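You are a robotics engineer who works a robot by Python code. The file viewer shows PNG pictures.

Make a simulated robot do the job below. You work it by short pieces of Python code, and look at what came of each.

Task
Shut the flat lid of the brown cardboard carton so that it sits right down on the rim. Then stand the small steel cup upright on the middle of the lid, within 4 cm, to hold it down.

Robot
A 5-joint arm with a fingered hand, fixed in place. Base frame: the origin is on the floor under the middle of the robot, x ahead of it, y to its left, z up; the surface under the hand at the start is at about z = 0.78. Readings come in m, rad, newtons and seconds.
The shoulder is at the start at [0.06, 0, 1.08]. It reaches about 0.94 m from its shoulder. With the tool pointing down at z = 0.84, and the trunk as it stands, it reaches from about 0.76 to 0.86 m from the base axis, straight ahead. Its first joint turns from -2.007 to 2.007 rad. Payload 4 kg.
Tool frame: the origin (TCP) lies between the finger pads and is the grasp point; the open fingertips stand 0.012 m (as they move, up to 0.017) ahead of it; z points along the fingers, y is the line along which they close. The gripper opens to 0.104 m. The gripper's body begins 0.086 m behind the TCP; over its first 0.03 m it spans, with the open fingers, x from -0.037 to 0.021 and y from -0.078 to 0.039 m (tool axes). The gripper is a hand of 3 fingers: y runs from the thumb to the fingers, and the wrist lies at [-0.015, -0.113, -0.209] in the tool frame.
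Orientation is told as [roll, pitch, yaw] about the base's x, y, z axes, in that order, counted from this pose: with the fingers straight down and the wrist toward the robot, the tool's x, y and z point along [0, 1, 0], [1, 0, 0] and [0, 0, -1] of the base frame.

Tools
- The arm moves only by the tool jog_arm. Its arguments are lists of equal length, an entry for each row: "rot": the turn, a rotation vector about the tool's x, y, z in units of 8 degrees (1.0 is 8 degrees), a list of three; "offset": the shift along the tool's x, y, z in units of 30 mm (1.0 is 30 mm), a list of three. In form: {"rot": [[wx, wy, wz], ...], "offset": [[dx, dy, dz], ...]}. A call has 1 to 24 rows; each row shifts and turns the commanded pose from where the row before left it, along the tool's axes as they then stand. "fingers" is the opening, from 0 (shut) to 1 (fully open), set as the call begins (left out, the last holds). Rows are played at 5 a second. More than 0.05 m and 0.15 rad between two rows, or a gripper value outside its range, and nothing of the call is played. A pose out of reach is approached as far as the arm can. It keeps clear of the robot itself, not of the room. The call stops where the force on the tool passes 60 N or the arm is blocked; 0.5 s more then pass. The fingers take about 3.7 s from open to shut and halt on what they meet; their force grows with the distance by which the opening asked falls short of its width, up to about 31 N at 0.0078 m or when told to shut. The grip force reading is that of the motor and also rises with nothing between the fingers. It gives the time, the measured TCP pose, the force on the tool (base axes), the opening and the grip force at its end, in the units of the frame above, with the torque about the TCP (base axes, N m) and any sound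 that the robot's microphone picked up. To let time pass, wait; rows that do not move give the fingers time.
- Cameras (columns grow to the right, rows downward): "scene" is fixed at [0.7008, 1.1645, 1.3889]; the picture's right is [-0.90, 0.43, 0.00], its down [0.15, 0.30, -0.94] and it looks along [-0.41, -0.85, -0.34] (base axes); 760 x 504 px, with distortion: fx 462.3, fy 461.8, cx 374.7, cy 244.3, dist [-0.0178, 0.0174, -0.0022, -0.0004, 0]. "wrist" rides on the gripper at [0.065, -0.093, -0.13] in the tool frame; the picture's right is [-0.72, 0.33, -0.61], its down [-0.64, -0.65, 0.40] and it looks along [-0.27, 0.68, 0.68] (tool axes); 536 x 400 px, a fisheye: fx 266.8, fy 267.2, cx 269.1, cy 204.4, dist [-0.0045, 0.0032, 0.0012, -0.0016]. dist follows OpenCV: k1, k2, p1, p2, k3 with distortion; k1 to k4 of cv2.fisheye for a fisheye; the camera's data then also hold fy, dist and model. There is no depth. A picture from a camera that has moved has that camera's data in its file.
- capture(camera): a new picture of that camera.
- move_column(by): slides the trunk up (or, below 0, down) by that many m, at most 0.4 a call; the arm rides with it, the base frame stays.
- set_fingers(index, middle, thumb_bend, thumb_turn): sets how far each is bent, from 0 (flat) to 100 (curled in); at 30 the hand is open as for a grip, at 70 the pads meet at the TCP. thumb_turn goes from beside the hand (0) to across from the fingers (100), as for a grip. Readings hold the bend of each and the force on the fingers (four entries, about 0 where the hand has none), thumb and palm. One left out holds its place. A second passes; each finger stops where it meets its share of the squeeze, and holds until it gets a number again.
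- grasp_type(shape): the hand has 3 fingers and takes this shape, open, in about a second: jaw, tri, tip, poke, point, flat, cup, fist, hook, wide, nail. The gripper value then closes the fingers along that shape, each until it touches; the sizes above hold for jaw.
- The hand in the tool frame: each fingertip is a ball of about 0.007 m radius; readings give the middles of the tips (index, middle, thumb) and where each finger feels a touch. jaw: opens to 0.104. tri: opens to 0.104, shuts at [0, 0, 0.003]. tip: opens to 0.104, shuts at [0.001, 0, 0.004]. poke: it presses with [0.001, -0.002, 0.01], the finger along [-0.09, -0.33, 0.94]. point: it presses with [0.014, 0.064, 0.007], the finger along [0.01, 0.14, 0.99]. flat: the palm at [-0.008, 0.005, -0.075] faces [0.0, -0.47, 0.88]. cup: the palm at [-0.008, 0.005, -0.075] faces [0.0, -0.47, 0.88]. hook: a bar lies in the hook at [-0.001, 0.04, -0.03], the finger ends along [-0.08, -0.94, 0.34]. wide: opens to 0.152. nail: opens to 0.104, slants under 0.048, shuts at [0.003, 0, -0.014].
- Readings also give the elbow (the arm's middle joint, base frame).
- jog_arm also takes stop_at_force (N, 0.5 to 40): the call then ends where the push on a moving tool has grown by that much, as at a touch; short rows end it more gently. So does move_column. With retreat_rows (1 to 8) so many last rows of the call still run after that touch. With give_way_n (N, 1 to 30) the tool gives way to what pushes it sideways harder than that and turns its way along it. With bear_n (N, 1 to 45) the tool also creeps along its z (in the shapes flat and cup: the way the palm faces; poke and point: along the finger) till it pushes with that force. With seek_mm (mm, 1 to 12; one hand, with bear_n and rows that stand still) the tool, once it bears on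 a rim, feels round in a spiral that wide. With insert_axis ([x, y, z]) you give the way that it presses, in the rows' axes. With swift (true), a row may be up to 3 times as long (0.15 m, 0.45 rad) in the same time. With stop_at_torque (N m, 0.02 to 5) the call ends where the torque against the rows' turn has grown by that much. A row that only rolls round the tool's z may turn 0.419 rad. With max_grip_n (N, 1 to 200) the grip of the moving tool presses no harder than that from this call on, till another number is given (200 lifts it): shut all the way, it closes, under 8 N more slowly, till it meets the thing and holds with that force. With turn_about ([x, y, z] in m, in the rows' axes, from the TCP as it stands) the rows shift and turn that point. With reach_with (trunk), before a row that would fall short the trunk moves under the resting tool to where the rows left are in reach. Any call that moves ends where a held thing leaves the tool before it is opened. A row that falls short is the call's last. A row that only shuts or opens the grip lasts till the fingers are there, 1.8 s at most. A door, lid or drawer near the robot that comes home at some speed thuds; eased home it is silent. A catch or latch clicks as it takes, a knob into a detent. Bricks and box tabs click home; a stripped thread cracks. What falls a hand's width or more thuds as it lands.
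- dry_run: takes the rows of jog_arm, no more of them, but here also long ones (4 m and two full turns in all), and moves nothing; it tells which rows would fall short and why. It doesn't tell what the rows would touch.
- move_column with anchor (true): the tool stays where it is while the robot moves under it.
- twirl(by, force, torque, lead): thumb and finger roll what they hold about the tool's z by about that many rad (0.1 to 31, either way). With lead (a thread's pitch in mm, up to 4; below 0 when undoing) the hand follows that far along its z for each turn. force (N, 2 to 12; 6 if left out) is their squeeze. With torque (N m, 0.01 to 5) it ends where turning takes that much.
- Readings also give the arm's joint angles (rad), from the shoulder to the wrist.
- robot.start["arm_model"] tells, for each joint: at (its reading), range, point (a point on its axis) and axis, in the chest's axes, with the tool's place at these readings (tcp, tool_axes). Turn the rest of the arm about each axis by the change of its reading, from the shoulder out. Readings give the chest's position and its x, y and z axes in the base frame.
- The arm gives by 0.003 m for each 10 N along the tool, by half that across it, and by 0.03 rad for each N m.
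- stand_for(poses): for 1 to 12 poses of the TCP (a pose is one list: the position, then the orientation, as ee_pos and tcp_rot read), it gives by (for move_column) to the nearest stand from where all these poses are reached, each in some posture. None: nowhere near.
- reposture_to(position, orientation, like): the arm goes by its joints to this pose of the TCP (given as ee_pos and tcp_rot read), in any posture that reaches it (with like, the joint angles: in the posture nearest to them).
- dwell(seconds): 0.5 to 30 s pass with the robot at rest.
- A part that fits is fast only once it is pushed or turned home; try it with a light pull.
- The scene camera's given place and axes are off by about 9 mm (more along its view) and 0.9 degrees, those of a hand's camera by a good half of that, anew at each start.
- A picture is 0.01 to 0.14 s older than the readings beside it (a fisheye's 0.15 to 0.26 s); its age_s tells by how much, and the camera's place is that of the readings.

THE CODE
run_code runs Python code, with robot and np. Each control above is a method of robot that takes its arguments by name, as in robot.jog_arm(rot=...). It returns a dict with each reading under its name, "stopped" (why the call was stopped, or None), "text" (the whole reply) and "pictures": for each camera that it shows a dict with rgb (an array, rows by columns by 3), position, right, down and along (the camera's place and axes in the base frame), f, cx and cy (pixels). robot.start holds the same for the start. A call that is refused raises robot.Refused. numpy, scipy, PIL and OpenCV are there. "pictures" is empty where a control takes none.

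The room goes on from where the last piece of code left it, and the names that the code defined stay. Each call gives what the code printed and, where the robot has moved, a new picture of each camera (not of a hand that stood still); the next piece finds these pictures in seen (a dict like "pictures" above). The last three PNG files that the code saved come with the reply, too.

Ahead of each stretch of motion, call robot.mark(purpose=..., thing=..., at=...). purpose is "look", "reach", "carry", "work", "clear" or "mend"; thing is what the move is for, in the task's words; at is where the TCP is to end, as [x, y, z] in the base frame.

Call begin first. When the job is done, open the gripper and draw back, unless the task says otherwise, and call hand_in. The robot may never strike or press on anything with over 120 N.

Request:
begin()

```text
The code runs in /workdir/runs/start0.
t: 0.0
ee_pos: [0.5623, 0.3719, 1.3407]
tcp_rot: [0.004, 0.0, 0.605]
force: [-0.2, 0.2, -0.5]
torque: [0.0, 0.03, 0.0]
opening: 0.1036
gripper_force: 0.0
shape: jaw
bend: [30.0, 30.0, 30.0, 97.0]
finger forces: [0.0, 0.1, 0.0, 0.0, 0.0, 0.0]
fingertips: [[0.0071, 0.0582, 0.0027], [-0.0114, 0.0583, 0.0037], [-0.0001, -0.0587, 0.0015]]
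joint angles: [-0.613, 0.595, 0.0, 0.454, 0.0, 1.447, 0.01]
elbow: [0.2402, 0.1259, 1.3411]
trunk travel left (down, up): [-0.593, 0.397]
chest position: [0.0003, 0.0005, 1.0797]
chest axes: [[1.0, 0.0, 0.0], [0.0, 1.0, -0.0002], [0.0, 0.0002, 1.0]]
at 0 s; pictures: scene, wrist
```

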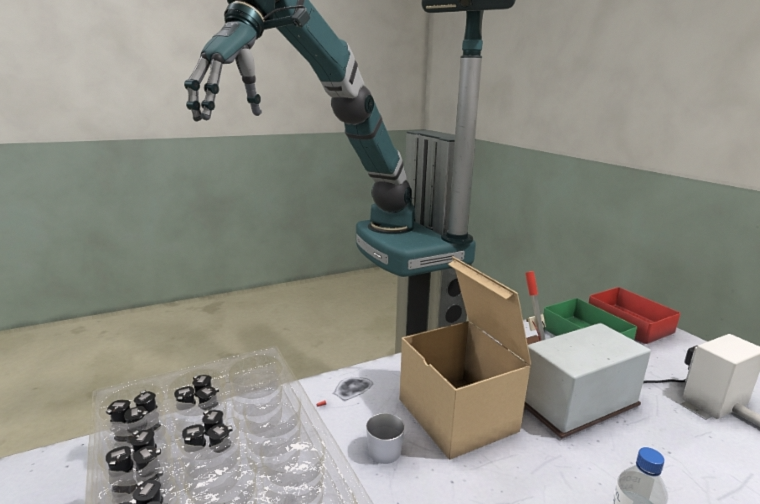

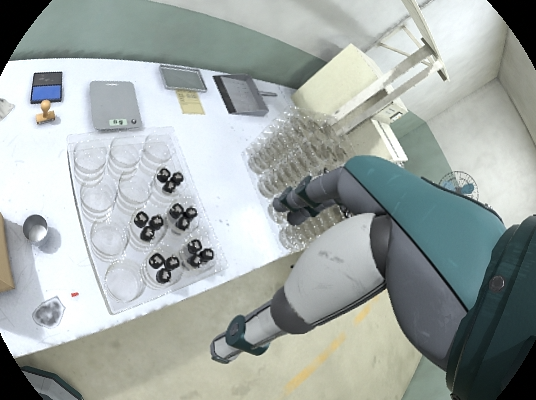

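```python
import pprint
s=robot.start
for k,v in s.items():
    if k!='pictures': print(k, v)
for c,p in s['pictures'].items():
    print(c,{k:v for k,v in p.items() if k!='rgb'})
from PIL import Image
im=Image.fromarray(s['pictures']['scene']['rgb']); im.save('scene0.png')
im.crop((330,230,660,490)).resize((1320,1040),Image.LANCZOS).save('scene0_crop.png')
im=Image.fromarray(s['pictures']['wrist']['rgb']); im.resize((1340,1000),Image.LANCZOS).save('wrist0.png')
```

```text
stopped None
text t: 0.0
ee_pos: [0.5623, 0.3719, 1.3407]
tcp_rot: [0.004, 0.0, 0.605]
force: [-0.2, 0.2, -0.5]
torque: [0.0, 0.03, 0.0]
opening: 0.1036
gripper_force: 0.0
shape: jaw
bend: [30.0, 30.0, 30.0, 97.0]
finger forces: [0.0, 0.1, 0.0, 0.0, 0.0, 0.0]
fingertips: [[0.0071, 0.0582, 0.0027], [-0.0114, 0.0583, 0.0037], [-0.0001, -0.0587, 0.0015]]
joint angles: [-0.613, 0.595, 0.0, 0.454, 0.0, 1.447, 0.01]
elbow: [0.2402, 0.1259, 1.3411]
trunk travel left (down, up): [-0.593, 0.397]
chest position: [0.0003, 0.0005, 1.0797]
chest axes: [[1.0, 0.0, 0.0], [0.0, 1.0, -0.0002], [0.0, 0.0002, 1.0]]
t 0.0
ee_pos [0.5623, 0.3719, 1.3407]
tcp_rot [0.004, 0.0, 0.605]
force [-0.2, 0.2, -0.5]
torque [0.0, 0.03, 0.0]
opening 0.1036
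gripper_force 0.0
shape jaw
bend [30.0, 30.0, 30.0, 97.0]
finger forces [0.0, 0.1, 0.0, 0.0, 0.0, 0.0]
fingertips [[0.0071, 0.0582, 0.0027], [-0.0114, 0.0583, 0.0037], [-0.0001, -0.0587, 0.0015]]
joint angles [-0.613, 0.595, 0.0, 0.454, 0.0, 1.447, 0.01]
elbow [0.2402, 0.1259, 1.3411]
trunk travel left (down, up) [-0.593, 0.397]
chest position [0.0003, 0.0005, 1.0797]
chest axes [[1.0, 0.0, 0.0], [0.0, 1.0, -0.0002], [0.0, 0.0002, 1.0]]
arm_model {'at': [-0.61191, 0.59446, 0.0, 0.45379, 0.0, 1.44758, 0.00977], 'range': [[-1.95477, 1.95477], [-0.31416, 2.70526], [0.0, 0.0], [0.03491, 2.56563], [0.0, 0.0], [-2.00713, 2.00713], [-3.00197, 3.00197]], 'point': [[0.06, -0.0002, -0.0999], [0.06, -0.0002, 0.0001], [0.1066, 0.0325, 0.0844], [0.2409, 0.1267, 0.2603], [0.3061, 0.1725, 0.3493], [0.4772, 0.2925, 0.4697], [0.5116, 0.3167, 0.4138]], 'axis': [[0.0, 0.0002, -1.0], [-0.5744, 0.8186, 0.0001], [0.0, 0.0, 0.0], [-0.5744, 0.8186, 0.0001], [0.0, 0.0, 0.0], [-0.5744, 0.8186, 0.0001], [0.4926, 0.3458, -0.7986]], 'slides': [False, False, False, False, False, False, False], 'tcp': [0.5613, 0.3704, 0.2606], 'tool_axes': [[-0.5681, 0.823, 0.006], [0.823, 0.5681, 0.0001], [-0.0033, 0.005, -1.0]]}
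scene {'position': array([0.7008, 1.1645, 1.3889]), 'right': array([-0.9023,  0.431 ,  0.    ]), 'down': array([ 0.1456,  0.3048, -0.9412]), 'along': array([-0.4057, -0.8493, -0.3377]), 'f': 462.3, 'cx': 374.7, 'cy': 244.3, 'fy': 461.8, 'dist': array([-0.0178,  0.0174, -0.0022, -0.0004,  0.    ]), 'model': 'radial', 'age_s': 0.037}
wrist {'position': array([0.4504, 0.3712, 1.47  ]), 'right': array([ 0.6784, -0.4084,  0.6108]), 'down': array([-0.1727, -0.8966, -0.4077]), 'along': array([ 0.7141,  0.171 , -0.6788]), 'f': 266.8, 'cx': 269.1, 'cy': 204.4, 'fy': 267.2, 'dist': array([-0.0045,  0.0032,  0.0012, -0.0016]), 'model': 'fisheye', 'age_s': 0.193}
at 0 s; pictures: scene0.png, scene0_crop.png, wrist0.png
```

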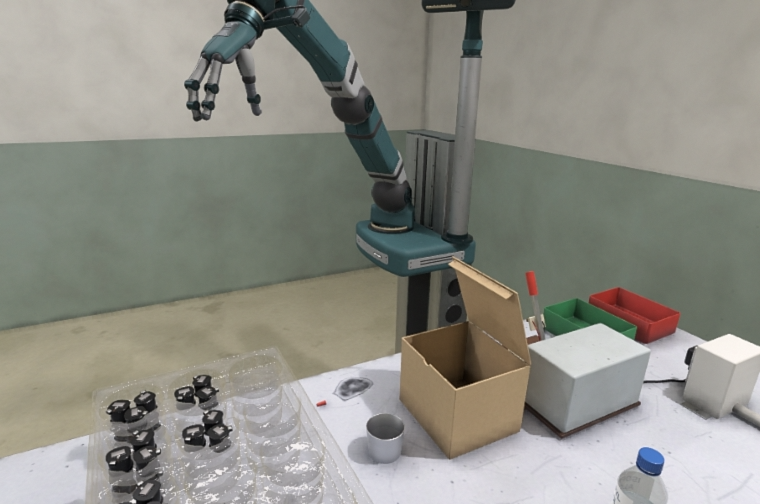

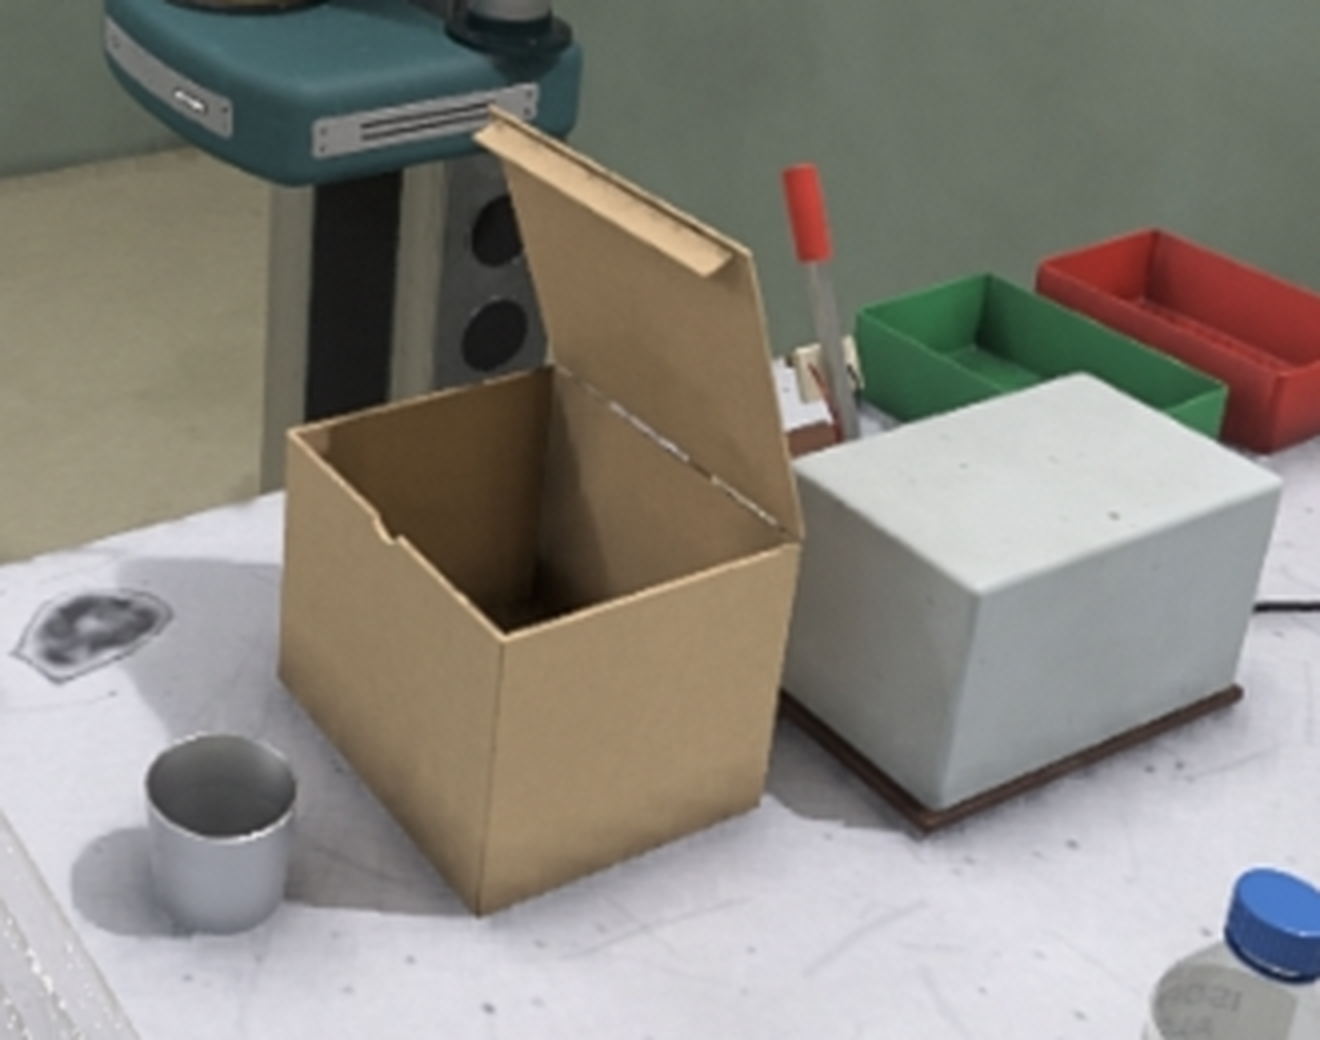

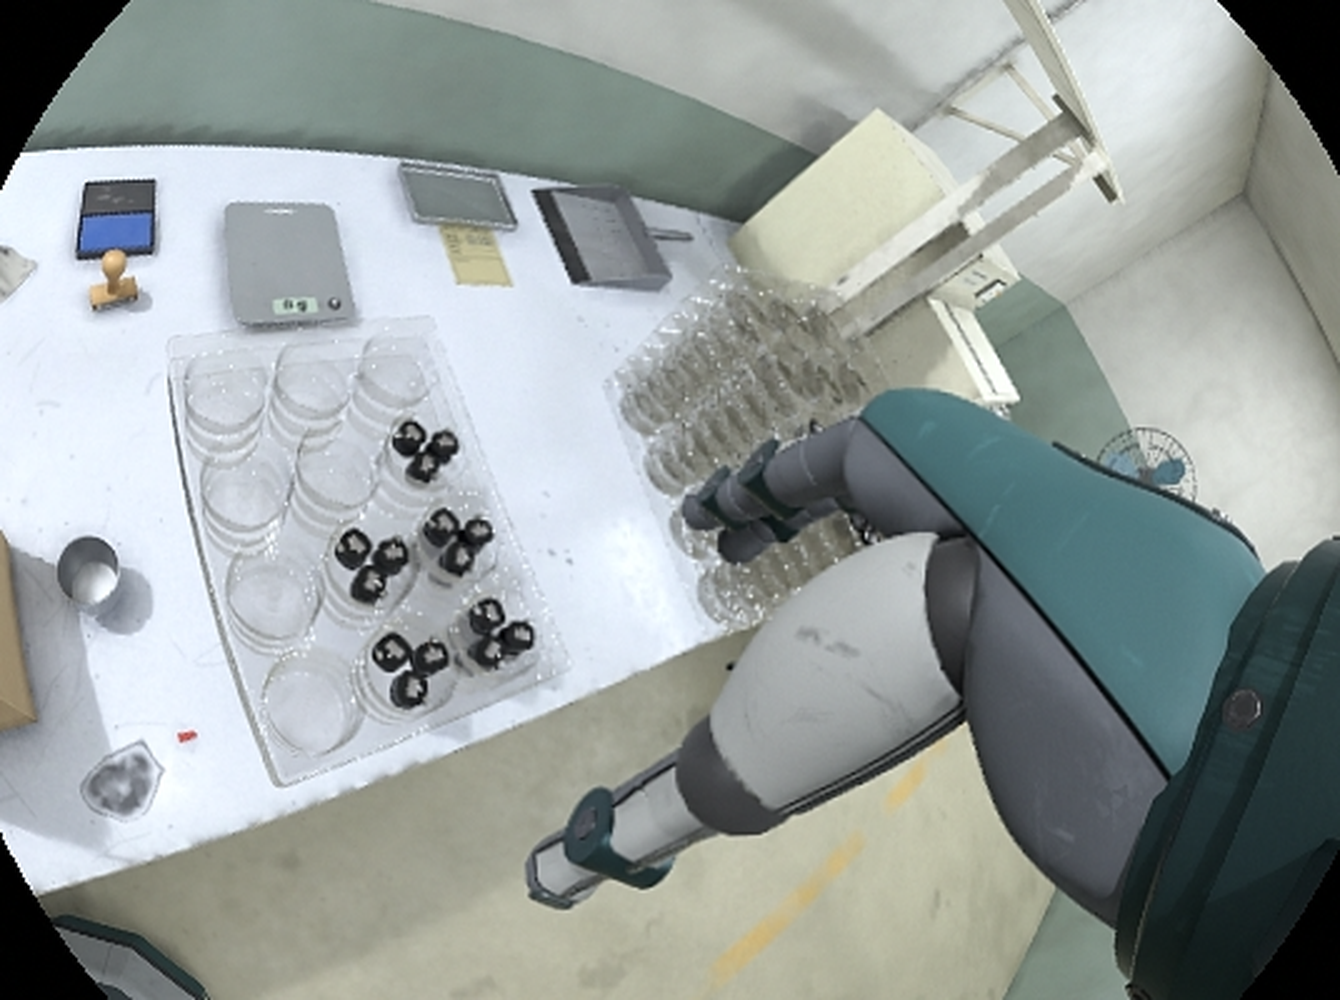

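```python
import cv2
from scipy.spatial.transform import Rotation as Rot
from scipy.optimize import least_squares
def K_(p): return np.array([[p['f'],0,p['cx']],[0,p['fy'],p['cy']],[0,0,1.]])
def Rc(p): return np.array([p['right'],p['down'],p['along']]).T
def ray(p,uv):
    uv=np.array(uv,float).reshape(-1,1,2)
    if p['model']=='fisheye': n=cv2.fisheye.undistortPoints(uv,K_(p),np.array(p['dist'],float))
    else: n=cv2.undistortPoints(uv,K_(p),np.array(p['dist'],float))
    n=n.reshape(-1,2); d=np.c_[n,np.ones(len(n))]@Rc(p).T
    d/=np.linalg.norm(d,axis=1)[:,None]
    return d if len(d)>1 else d[0]
def proj(p,X):
    X=np.array(X,float).reshape(-1,3); c=(X-p['position'])@Rc(p)
    if p['model']=='fisheye':
        r=np.hypot(c[:,0],c[:,1]); th=np.arctan2(r,c[:,2]); k=p['dist']
        td=th*(1+k[0]*th**2+k[1]*th**4+k[2]*th**6+k[3]*th**8)
        uv=np.c_[p['f']*td*c[:,0]/np.maximum(r,1e-9)+p['cx'],p['fy']*td*c[:,1]/np.maximum(r,1e-9)+p['cy']]
    else:
        uv=cv2.projectPoints(c,np.zeros(3),np.zeros(3),K_(p),np.array(p['dist'],float))[0].reshape(-1,2)
    return uv if len(uv)>1 else uv[0]
def onz(p,uv,z):
    d=ray(p,uv); return p['position']+d*(z-p['position'][2])/d[2]
def tri(obs):
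    A=np.zeros((3,3));b=np.zeros(3)
    for p,uv in obs:
        d=ray(p,uv);M=np.eye(3)-np.outer(d,d);A+=M;b+=M@p['position']
    X=np.linalg.solve(A,b)
    return X,[np.round(proj(p,X)-uv,1) for p,uv in obs]
S0=s['pictures']['scene'];W0=s['pictures']['wrist']
cr=lambda x,y:(330+x/4-0.375,230+y/4-0.375)
wr=lambda x,y:(x/2.5-.3,y/2.5-.3)
np.set_printoptions(precision=4,suppress=True)
for n,uv in dict(A=cr(280,677),B=cr(481,915),C=cr(759,803),cup=cr(220,895)).items():
    print(n,onz(S0,uv,0.78))
print('red',tri([(S0,(321,404)),(W0,wr(187,737))]))
print('cup rim',tri([(S0,cr(221,786)),(W0,wr(88,570))]))
print('A',tri([(S0,cr(280,677)),(W0,wr(37,720))]))
print('tips', proj(S0,np.array([0.5623,0.3719,1.3407])))
# box fit
obs=dict(A0=cr(280,677),B0=cr(481,915),C0=cr(759,803),A1=cr(291,432),B1=cr(503,641),C1=cr(801,541),D1=cr(555,364),LD=cr(492,107),LC=cr(751,251))
def boxpts(q,z0=0.78):
    cx,cy,yaw,L,Wd,H,ang=q
    u=np.array([np.cos(yaw),np.sin(yaw),0]);v=np.array([-np.sin(yaw),np.cos(yaw),0]);c=np.array([cx,cy,z0]);z=np.array([0,0,1.])
    P={}
    P['A0']=c+u*L/2-v*Wd/2;P['B0']=c+u*L/2+v*Wd/2;P['C0']=c-u*L/2+v*Wd/2;P['D0']=c-u*L/2-v*Wd/2
    for k in 'ABCD':P[k+'1']=P[k+'0']+z*H
    d=u*np.cos(ang)+z*np.sin(ang)
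    P['LC']=P['C1']+d*L;P['LD']=P['D1']+d*L
    return P
r=least_squares(lambda q:np.concatenate([proj(S0,boxpts(q)[k])-obs[k] for k in obs]),[0.25,0.5,0,0.15,0.2,0.15,1.3])
print(r.x,r.fun.round(1));print(boxpts(r.x))
```

```text
A [0.3232 0.4909 0.78  ]
B [0.3204 0.6656 0.78  ]
C [0.1672 0.6653 0.78  ]
cup [0.4156 0.6074 0.78  ]
red (array([0.4617, 0.4467, 0.7853]), [array([ 6.3, -0.9]), array([4.9, 0.1])])
cup rim (array([0.4046, 0.6077, 0.8381]), [array([ 5.9, -1.6]), array([4. , 0.7])])
A (array([0.3145, 0.4983, 0.7866]), [array([ 5.6, -1.8]), array([4.5, 0.6])])
tips [240.4805 110.245 ]
[0.2436 0.5785 0.0066 0.1559 0.1752 0.1421 1.2595] [ 0.6 -0.   0.1  0.5  1.  -0.3 -0.7  0.1 -0.4 -0.2 -0.5 -0.2 -0.2 -0.4
  0.5  0.2 -0.1  0.3]
{'A0': array([0.3221, 0.4914, 0.78  ]), 'B0': array([0.3209, 0.6666, 0.78  ]), 'C0': array([0.1651, 0.6655, 0.78  ]), 'D0': array([0.1662, 0.4904, 0.78  ]), 'A1': array([0.3221, 0.4914, 0.9221]), 'B1': array([0.3209, 0.6666, 0.9221]), 'C1': array([0.1651, 0.6655, 0.9221]), 'D1': array([0.1662, 0.4904, 0.9221]), 'LC': array([0.2128, 0.6659, 1.0704]), 'LD': array([0.214 , 0.4907, 1.0704])}
at 0 s; pictures: none, as the robot has not moved
```

```python
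R0=np.array([[0,1,0],[1,0,0],[0,0,-1.]]).T
def Rtool(rpy): return Rot.from_euler('xyz',rpy).as_matrix()@R0
def rpy_of(R): return Rot.from_matrix(R@R0.T).as_euler('xyz')
am=s['arm_model']
def fk(q,chest=np.array([0.0003,0.0005,1.0797]),full=False):
    R=np.eye(3);t=np.zeros(3);pts=[]
    for i in range(7):
        ax=np.array(am['axis'][i]);pt=np.array(am['point'][i])
        pts.append(R@pt+t+chest)
        if np.linalg.norm(ax)<.5: continue
        Ri=Rot.from_rotvec(ax/np.linalg.norm(ax)*(q[i]-am['at'][i])).as_matrix()
        t=t+R@(pt-Ri@pt);R=R@Ri
    p=R@np.array(am['tcp'])+t+chest;Rt=R@np.array(am['tool_axes']).T
    return (p,Rt,pts) if full else (p,Rt)
p,Rt,pts=fk(s['joint angles'],full=True);print(p,Rt,Rtool(s['tcp_rot']),np.array(pts))
def tips(r): return np.array(r['ee_pos'])+np.array(r['fingertips'])@Rtool(r['tcp_rot']).T
from PIL import ImageDraw
def show(p,box,sc,name,pts=None,lines=None,grid=0):
    im=Image.fromarray(p['rgb']).crop(box).resize((int((box[2]-box[0])*sc),int((box[3]-box[1])*sc)),Image.BICUBIC);d=ImageDraw.Draw(im)
    f=lambda uv:((uv[0]+.5-box[0])*sc,(uv[1]+.5-box[1])*sc)
    if pts is not None:
        for uv in np.atleast_2d(proj(p,pts)):
            x,y=f(uv);d.ellipse((x-3,y-3,x+3,y+3),outline='red')
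    for L in (lines or []):
        P=np.concatenate([np.linspace(L[i],L[i+1],8) for i in range(len(L)-1)])
        d.line([f(uv) for uv in proj(p,P)],fill='lime')
    im.save(name)
    return lambda x,y:(x/sc+box[0]-.5,y/sc+box[1]-.5)
show(S0,(170,0,470,280),4,'a.png',np.r_[tips(s),pts])
show(S0,(175,60,275,130),12,'b.png',np.r_[tips(s),pts])
show(W0,(190,170,340,380),5,'c.png',tips(s))
```

```text
[0.5614 0.3716 1.3399] [[-0.5688  0.8225 -0.0035]
 [ 0.8225  0.5688  0.005 ]
 [ 0.0061 -0.0001 -1.    ]] [[-0.5688  0.8225 -0.0023]
 [ 0.8225  0.5688  0.0033]
 [ 0.004   0.     -1.    ]] [[0.0603 0.0003 0.9798]
 [0.0603 0.0003 1.0798]
 [0.1069 0.0331 1.1641]
 [0.2412 0.1275 1.3399]
 [0.3064 0.1734 1.4288]
 [0.4774 0.2936 1.5491]
 [0.5118 0.3179 1.4932]]
at 0 s; pictures: a.png, b.png, c.png
```

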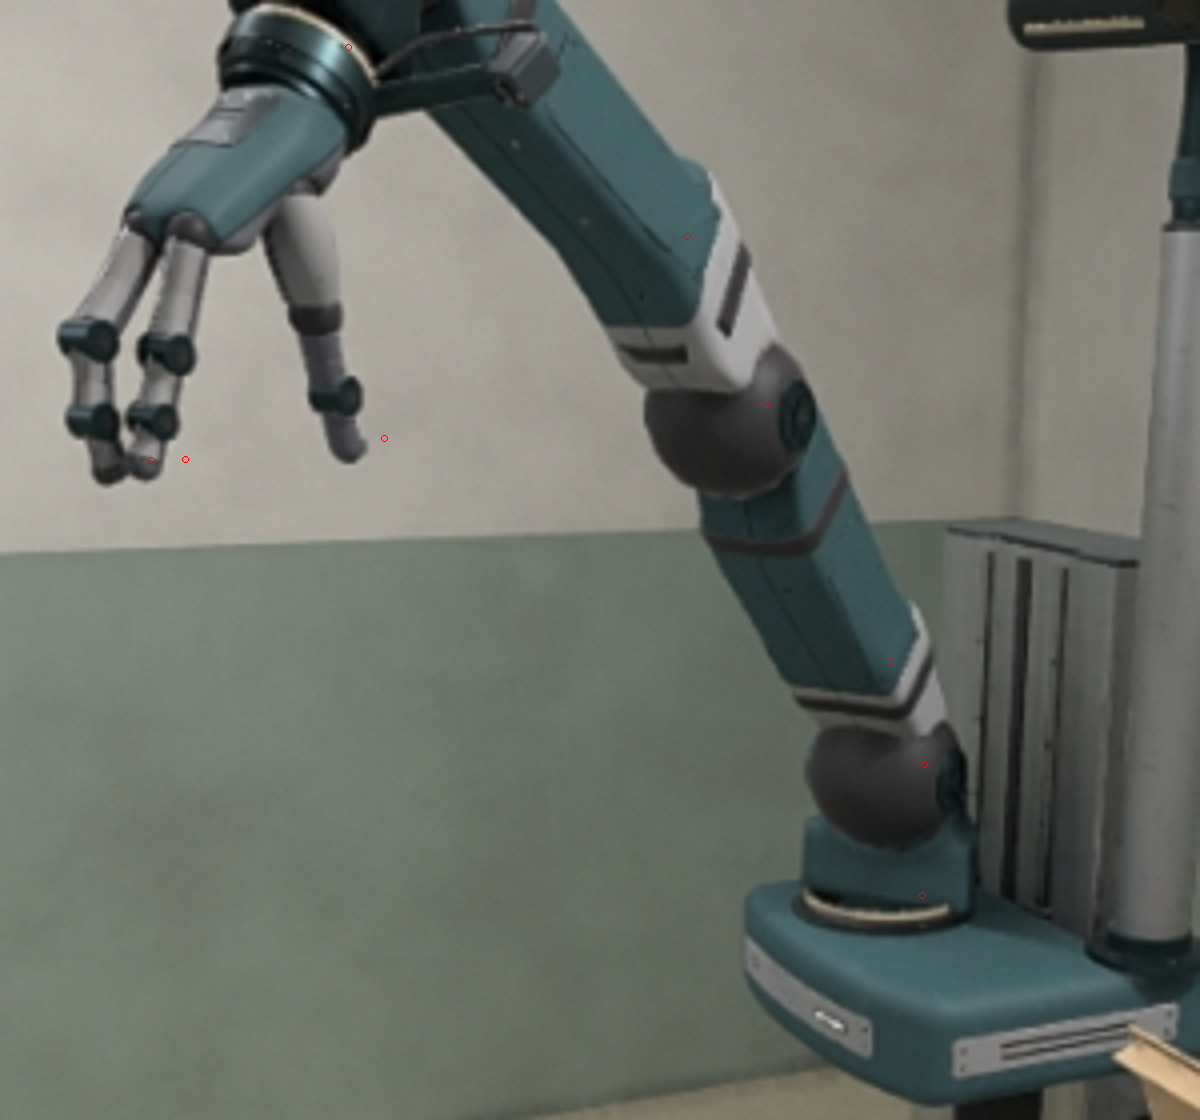

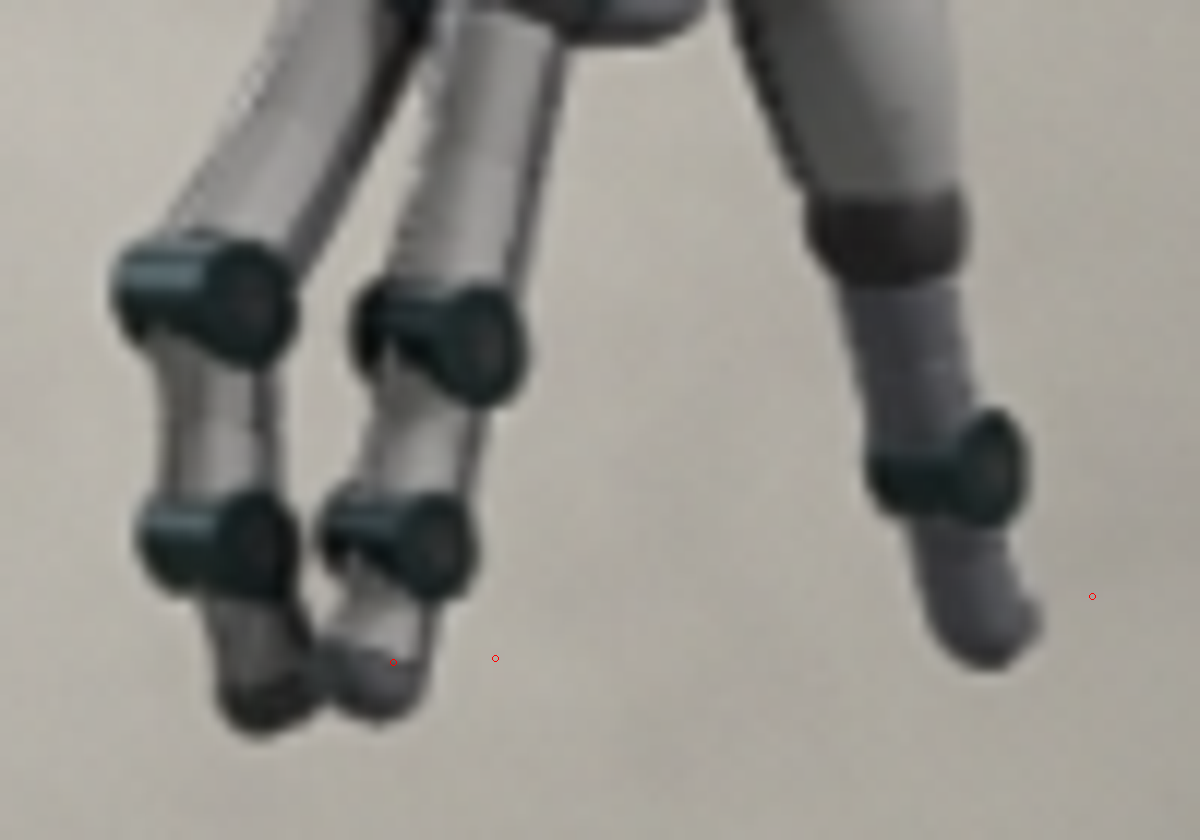

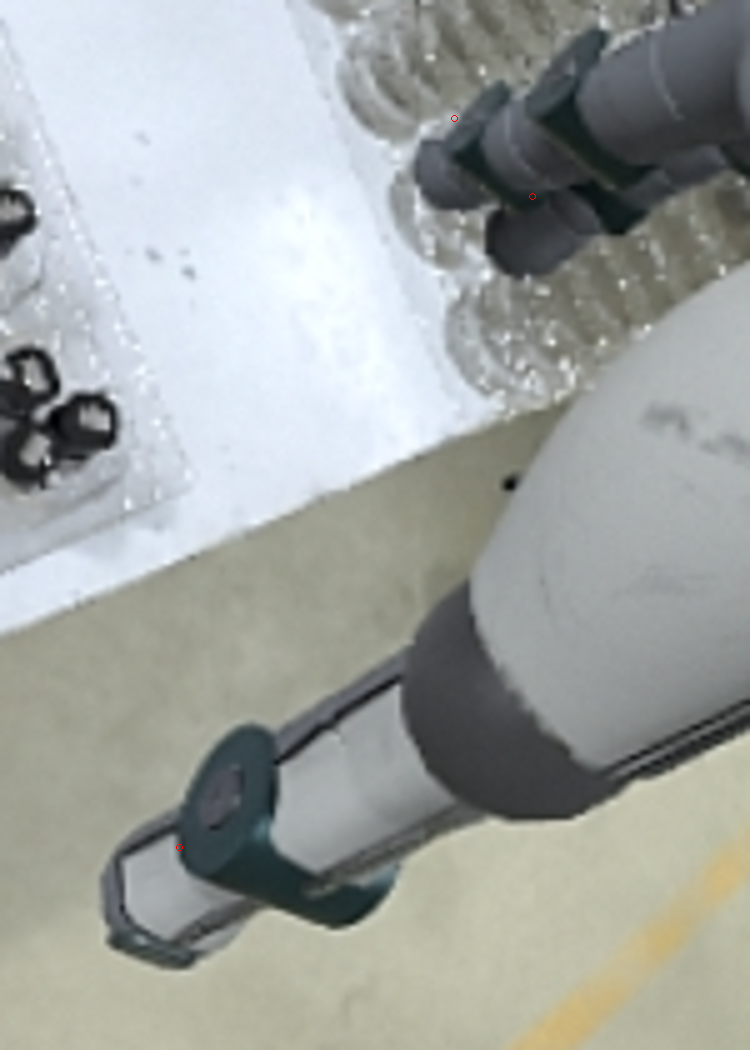

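```python
def corr(p,c):
    q=dict(p);R=Rc(p);Rn=R@Rot.from_rotvec(c[3:]).as_matrix()
    q['position']=np.array(p['position'])+R@c[:3];q['right'],q['down'],q['along']=Rn.T
    return q
fa=lambda x,y:(x/4+170-.5,y/4-.5);fb=lambda x,y:(x/12+175-.5,y/12+60-.5);fc=lambda x,y:(x/5+190-.5,y/5+170-.5)
T0=tips(s)
known=[('s',S0,T0[0],fb(372,675),.7),('s',S0,T0[1],fb(268,688),.7),('s',S0,T0[2],fb(988,620),.7),
 ('s',S0,np.array([0.0603,0.0003,1.0798]),fa(885,778),1.5),('s',S0,np.array(s['elbow']),fa(727,415),1.5),
 ('w',W0,T0[0],fc(449,174),1.5),('w',W0,T0[1],fc(521,241),1.5),('w',W0,T0[2],fc(165,905),2.5)]
ties=[[('s',S0,(321,404)),('w',W0,wr(187,737))]]
boxobs=[('s',S0,k,v) for k,v in obs.items()]+[('w',W0,'A0',wr(37,720))]
cupobs=[('s',S0,cr(221,786)),('w',W0,wr(88,570))]
def res(x):
    C={'s':x[:6],'w':x[6:12]};q=x[12:19];z0=x[19];cup=x[20:23];T=x[23:].reshape(-1,3)
    r=[C['s'][:3]/[.006,.006,.009],C['s'][3:]/0.011,C['w'][:3]/.004,C['w'][3:]/0.007,[(z0-.78)/.004]]
    for c,p,X,uv,sg in known:r.append((proj(corr(p,C[c]),X)-uv)/sg)
    B=boxpts(q,z0)
    for c,p,k,uv in boxobs:r.append((proj(corr(p,C[c]),B[k])-uv)/.7)
    for c,p,uv in cupobs:r.append((proj(corr(p,C[c]),cup)-uv)/.7)
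    for X,t in zip(T,ties):
        for c,p,uv in t:r.append((proj(corr(p,C[c]),X)-uv)/.7)
    r.append([(T[0][2]-z0-.003)/.003])
    return np.concatenate(r)
x0=np.r_[np.zeros(12),r.x,.78,.41,.6,.84,.46,.45,.78]
sol=least_squares(res,x0);x=sol.x
print(x[:6],x[6:12],x[12:19],x[19],x[20:]);print(sol.fun.round(1))
print(np.sqrt(np.diag(np.linalg.inv(sol.jac.T@sol.jac))))
cs,cw=x[:6],x[6:12];B=boxpts(x[12:19],x[19]);print(B)
Sc=corr(S0,cs)
print('cup dia',np.linalg.norm(onz(Sc,cr(146,786),x[22])-onz(Sc,cr(297,786),x[22])))
for n,uv in dict(g1=cr(925,835),g2=cr(1243,697),bottle=(650,457)).items():print(n,onz(Sc,uv,.78),onz(Sc,uv,.98))
show(Sc,(435,245,555,375),9,'a.png')
show(Sc,(355,400,415,470),14,'b.png')
show(Sc,(390,310,540,470),7,'c.png')
```

```text
[ 0.005  -0.0003 -0.0066  0.0036  0.0171 -0.0041] [ 0.0011 -0.0069  0.0003  0.0022  0.001  -0.0075] [ 0.2266  0.5921 -0.0014  0.1573  0.1747  0.1425  1.2442] 0.7849559475957301 [0.3974 0.6149 0.8388 0.4541 0.4532 0.7877]
[ 0.8 -0.  -0.7  0.3  1.6 -0.4  0.3 -1.7  0.1  0.3  0.1 -1.1  1.2  0.4
  0.5  0.7 -0.7 -1.4  0.1  0.3 -0.8  0.3 -0.4 -0.4 -1.   0.3  0.4  0.
 -0.2 -0.   0.4 -0.4  0.6  0.9 -0.3 -0.9  0.2  0.1 -0.8 -0.3 -0.4 -0.
 -0.1  0.6  0.6  0.   0.4 -0.1  0.4 -0.   0.  -0.  -0.   0.2 -0.1  0.3
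 -0.  -0.1]
[0.0042 0.0033 0.0042 0.0035 0.0043 0.004  0.0011 0.0014 0.0021 0.0061
 0.0045 0.0056 0.0035 0.0035 0.0075 0.0016 0.0015 0.0014 0.011  0.0032
 0.0028 0.0035 0.0034 0.0026 0.0036 0.0035]
{'A0': array([0.3051, 0.5046, 0.785 ]), 'B0': array([0.3054, 0.6793, 0.785 ]), 'C0': array([0.148 , 0.6795, 0.785 ]), 'D0': array([0.1478, 0.5049, 0.785 ]), 'A1': array([0.3051, 0.5046, 0.9274]), 'B1': array([0.3054, 0.6793, 0.9274]), 'C1': array([0.148 , 0.6795, 0.9274]), 'D1': array([0.1478, 0.5049, 0.9274]), 'LC': array([0.1985, 0.6794, 1.0764]), 'LD': array([0.1983, 0.5048, 1.0764])}
cup dia 0.06411841330969223
g1 [0.0912 0.7245 0.78  ] [0.29   0.8709 0.98  ]
g2 [-0.1296  0.7258  0.78  ] [0.1414 0.8718 0.98  ]
bottle [-0.0136  0.8252  0.78  ] [0.2195 0.9387 0.98  ]
at 0 s; pictures: a.png, b.png, c.png
```

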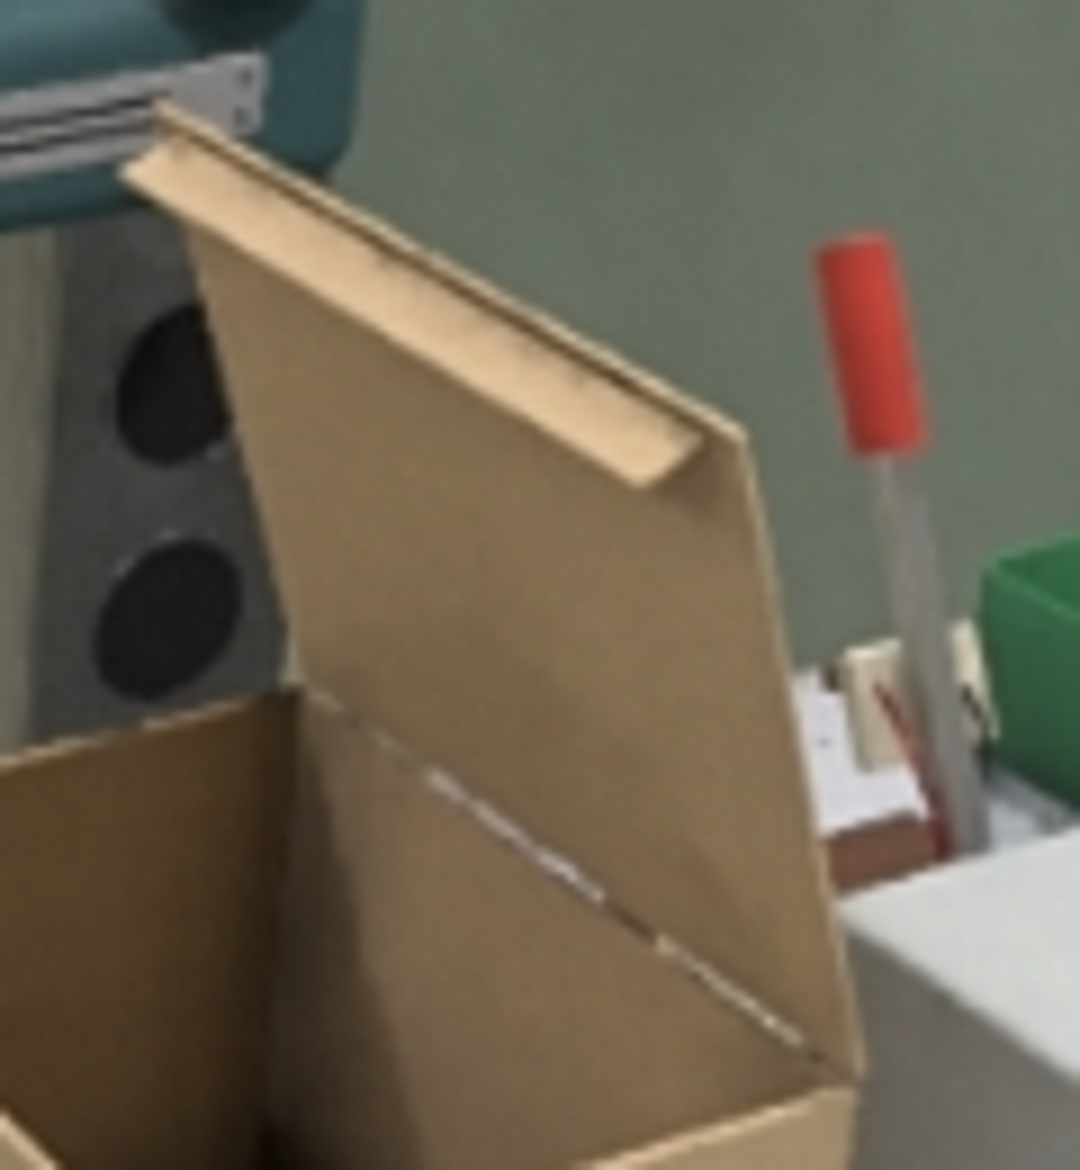

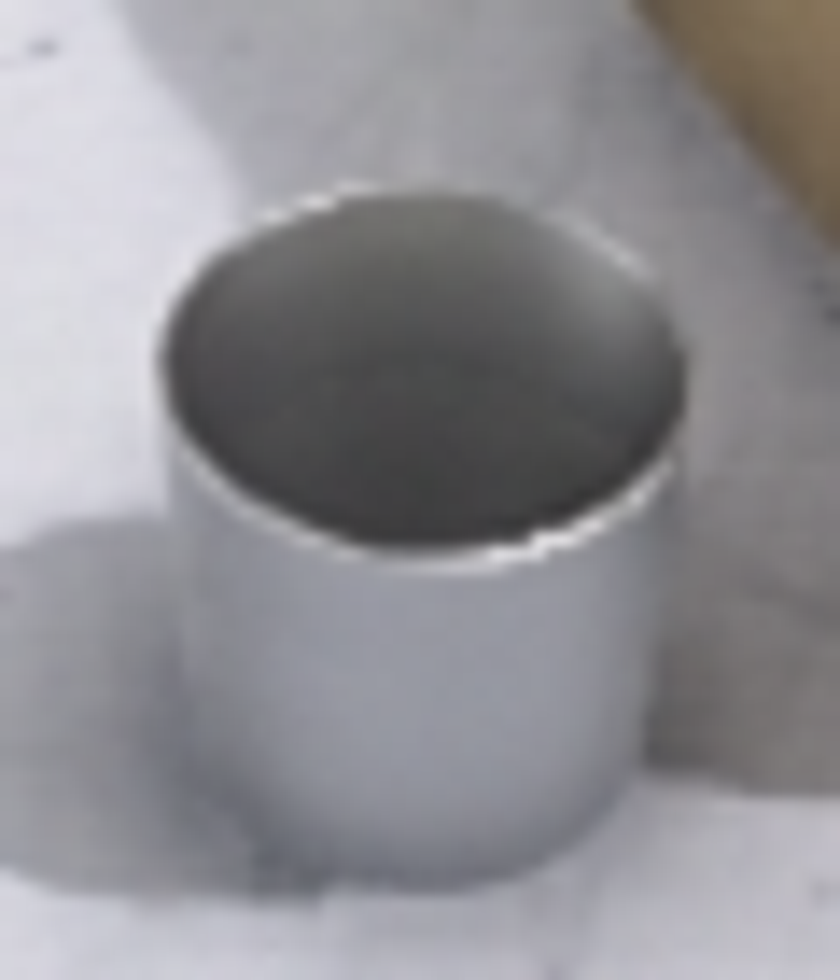

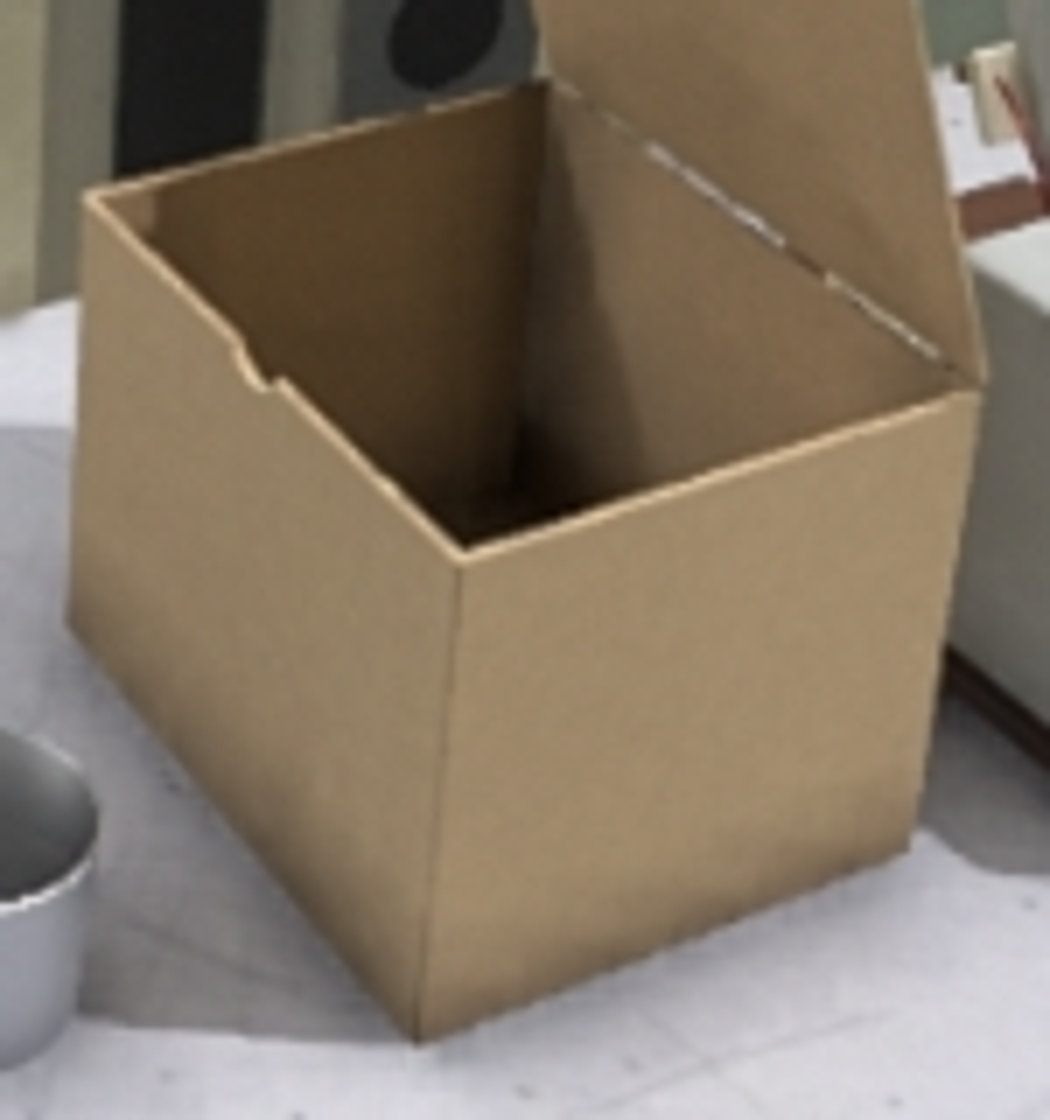

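```python
from scipy.interpolate import CubicSpline, PchipInterpolator
def Rdown(p):
    dx,dy=p[0]-0.0603,p[1]-0.0003
    yaw=np.arctan2(dy,dx)-np.arcsin(0.015/np.hypot(dx,dy))
    return Rtool([0,0,yaw])
def rows(p,R,poses):
    rot=[];off=[];p=np.array(p,float)
    for pn,Rn in poses:
        off.append((R.T@(pn-p)/0.03).tolist());rot.append((Rot.from_matrix(R.T@Rn).as_rotvec()/np.radians(8)).tolist())
        p,R=np.array(pn),Rn
    return dict(rot=rot,offset=off)
def bez(P,n,ease=True,a=0.2,b=0.3):
    P=np.array(P,float);t=np.linspace(0,1,400)
    Q=np.repeat(P[None],len(t),0)
    while Q.shape[1]>1:Q=Q[:,:-1]*(1-t)[:,None,None]+Q[:,1:]*t[:,None,None]
    return resample(Q[:,0],n,a,b)
def resample(Q,n,a=.2,b=.3):
    L=np.r_[0,np.cumsum(np.linalg.norm(np.diff(Q,axis=0),axis=1))]
    u=(np.arange(n)+.5)/n;v=np.minimum(1,np.minimum(u/a+.1,(1-u)/b+.1));sv=np.cumsum(v)/v.sum()*L[-1]
    return np.array([np.interp(sv,L,Q[:,i]) for i in range(3)]).T
def plan(r,path):return rows(r['ee_pos'],Rtool(r['tcp_rot']),[(p,Rdown(p)) for p in path])
hinge=np.array([0.148,0.592,0.9275])
def lidtcp(ang,rad=0.128,gap=0.010,tip=np.array([-0.011,0.007,0.004])):
    c=hinge+rad*np.array([np.cos(ang),0,np.sin(ang)])+gap*np.array([-np.sin(ang),0,np.cos(ang)])
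    return c-Rdown(c)@tip
pre=lidtcp(np.radians(83));print(pre,lidtcp(np.radians(71)),lidtcp(0))
path=bez([s['ee_pos'],[0.42,0.54,1.27],[0.14,0.60,1.24],[pre[0]-0.005,pre[1],1.16],pre],21)
print(path,np.linalg.norm(np.diff(path,axis=0),axis=1).max())
rw=plan(s,path)
print(robot.dry_run(**rw)['text'])
test=[pre]+[lidtcp(np.radians(a)) for a in (60,40,20,0)]+[np.array(v) for v in ([.3,.6,.98],[.397,.615,.93],[.397,.615,.81],[.397,.615,1.0],[.227,.592,.96])]
print(robot.dry_run(**plan(s,test))['text'])
```

```text
[0.1416 0.5871 1.0598] [0.1679 0.5876 1.0558] [0.2632 0.5895 0.9415]
[[0.5573 0.3776 1.3383]
 [0.5466 0.3893 1.3334]
 [0.5294 0.4063 1.3261]
 [0.5049 0.4278 1.3167]
 [0.4772 0.4491 1.3071]
 [0.4482 0.4689 1.2977]
 [0.4182 0.4871 1.2883]
 [0.3875 0.504  1.2788]
 [0.3562 0.5196 1.2689]
 [0.3245 0.5338 1.2585]
 [0.2925 0.5468 1.2471]
 [0.2606 0.5585 1.2342]
 [0.2292 0.5687 1.2192]
 [0.1991 0.5772 1.2008]
 [0.1722 0.5835 1.1774]
 [0.1525 0.5869 1.1483]
 [0.1436 0.5877 1.1202]
 [0.141  0.5875 1.0966]
 [0.1409 0.5872 1.0785]
 [0.1413 0.5871 1.0663]
 [0.1416 0.5871 1.0598]] 0.03632023347196896
every row is in reach
fingertips at the last pose, as now bent (base frame): [[0.144, 0.644, 1.057], [0.161, 0.643, 1.056], [0.131, 0.528, 1.058]]
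every row is in reach
fingertips at the last pose, as now bent (base frame): [[0.237, 0.649, 0.957], [0.254, 0.645, 0.956], [0.208, 0.535, 0.958]]
at 0 s; pictures: scene, wrist
```

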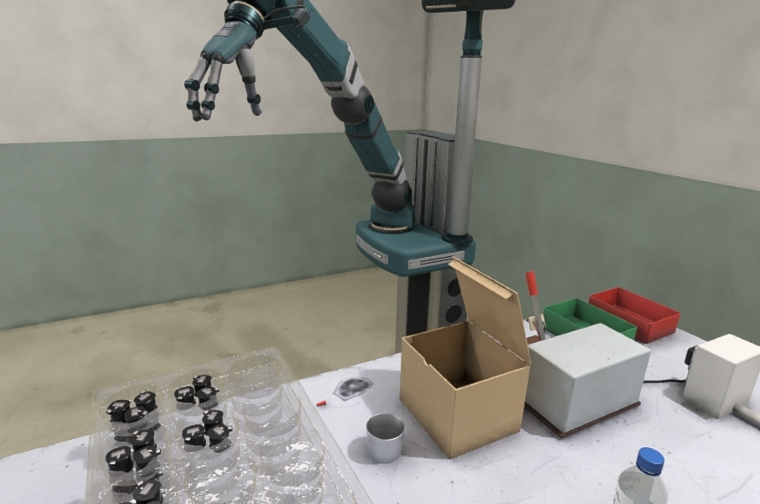

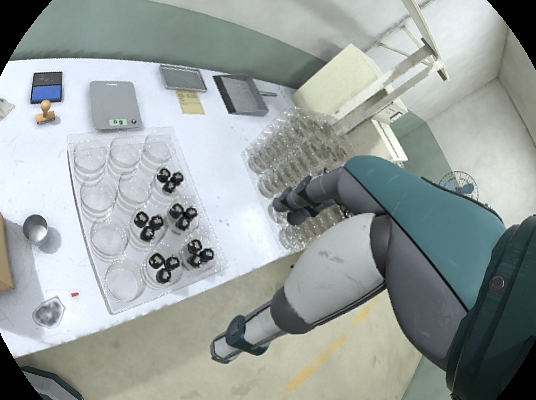

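```python
robot.mark(purpose="reach",thing="flat lid of the brown cardboard carton",at=pre.tolist())
r1=robot.jog_arm(fingers=0.0,**rw);print(r1['text'])
S1=robot.capture(camera='scene')['pictures']['scene'];W1=robot.capture(camera='wrist')['pictures']['wrist']
def boxlines(B):return [[B[k] for k in ('A0','B0','C0','D0','A0')],[B[k] for k in ('A1','B1','C1','D1','A1')],[B[k] for k in ('C1','LC','LD','D1')]]
show(corr(S1,cs),(350,100,620,480),3,'a.png',tips(r1))
show(corr(W1,cw),(0,0,536,400),2.5,'b.png',np.r_[tips(r1),[x[20:23]],list(B.values())])
```

```text
t: 4.7
ee_pos: [0.1401, 0.5884, 1.0605]
tcp_rot: [0.001, -0.002, 1.408]
force: [0.4, 0.8, -0.5]
torque: [-0.03, 0.01, 0.02]
opening: 0.0
gripper_force: 3.2
shape: jaw
bend: [70.0, 71.0, 71.0, 100.0]
finger forces: [0.0, 0.1, 0.1, 0.0, 0.1, 0.1]
fingertips: [[0.0073, 0.0031, 0.0046], [-0.0113, 0.0034, 0.0025], [-0.001, -0.0042, 0.0021]]
joint angles: [-1.41, 0.325, 0.0, 1.696, 0.0, 0.473, 0.002]
elbow: [0.0838, 0.1432, 1.3869]
joints allow a turn about the tool's z of: [0.0, 0.0]
trunk travel left (down, up): [-0.593, 0.397]
chest position: [0.0003, 0.0005, 1.0797]
chest axes: [[1.0, 0.0, 0.0], [0.0, 1.0, -0.0002], [0.0, 0.0002, 1.0]]
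at 5 s; pictures: scene, wrist, a.png, b.png
```

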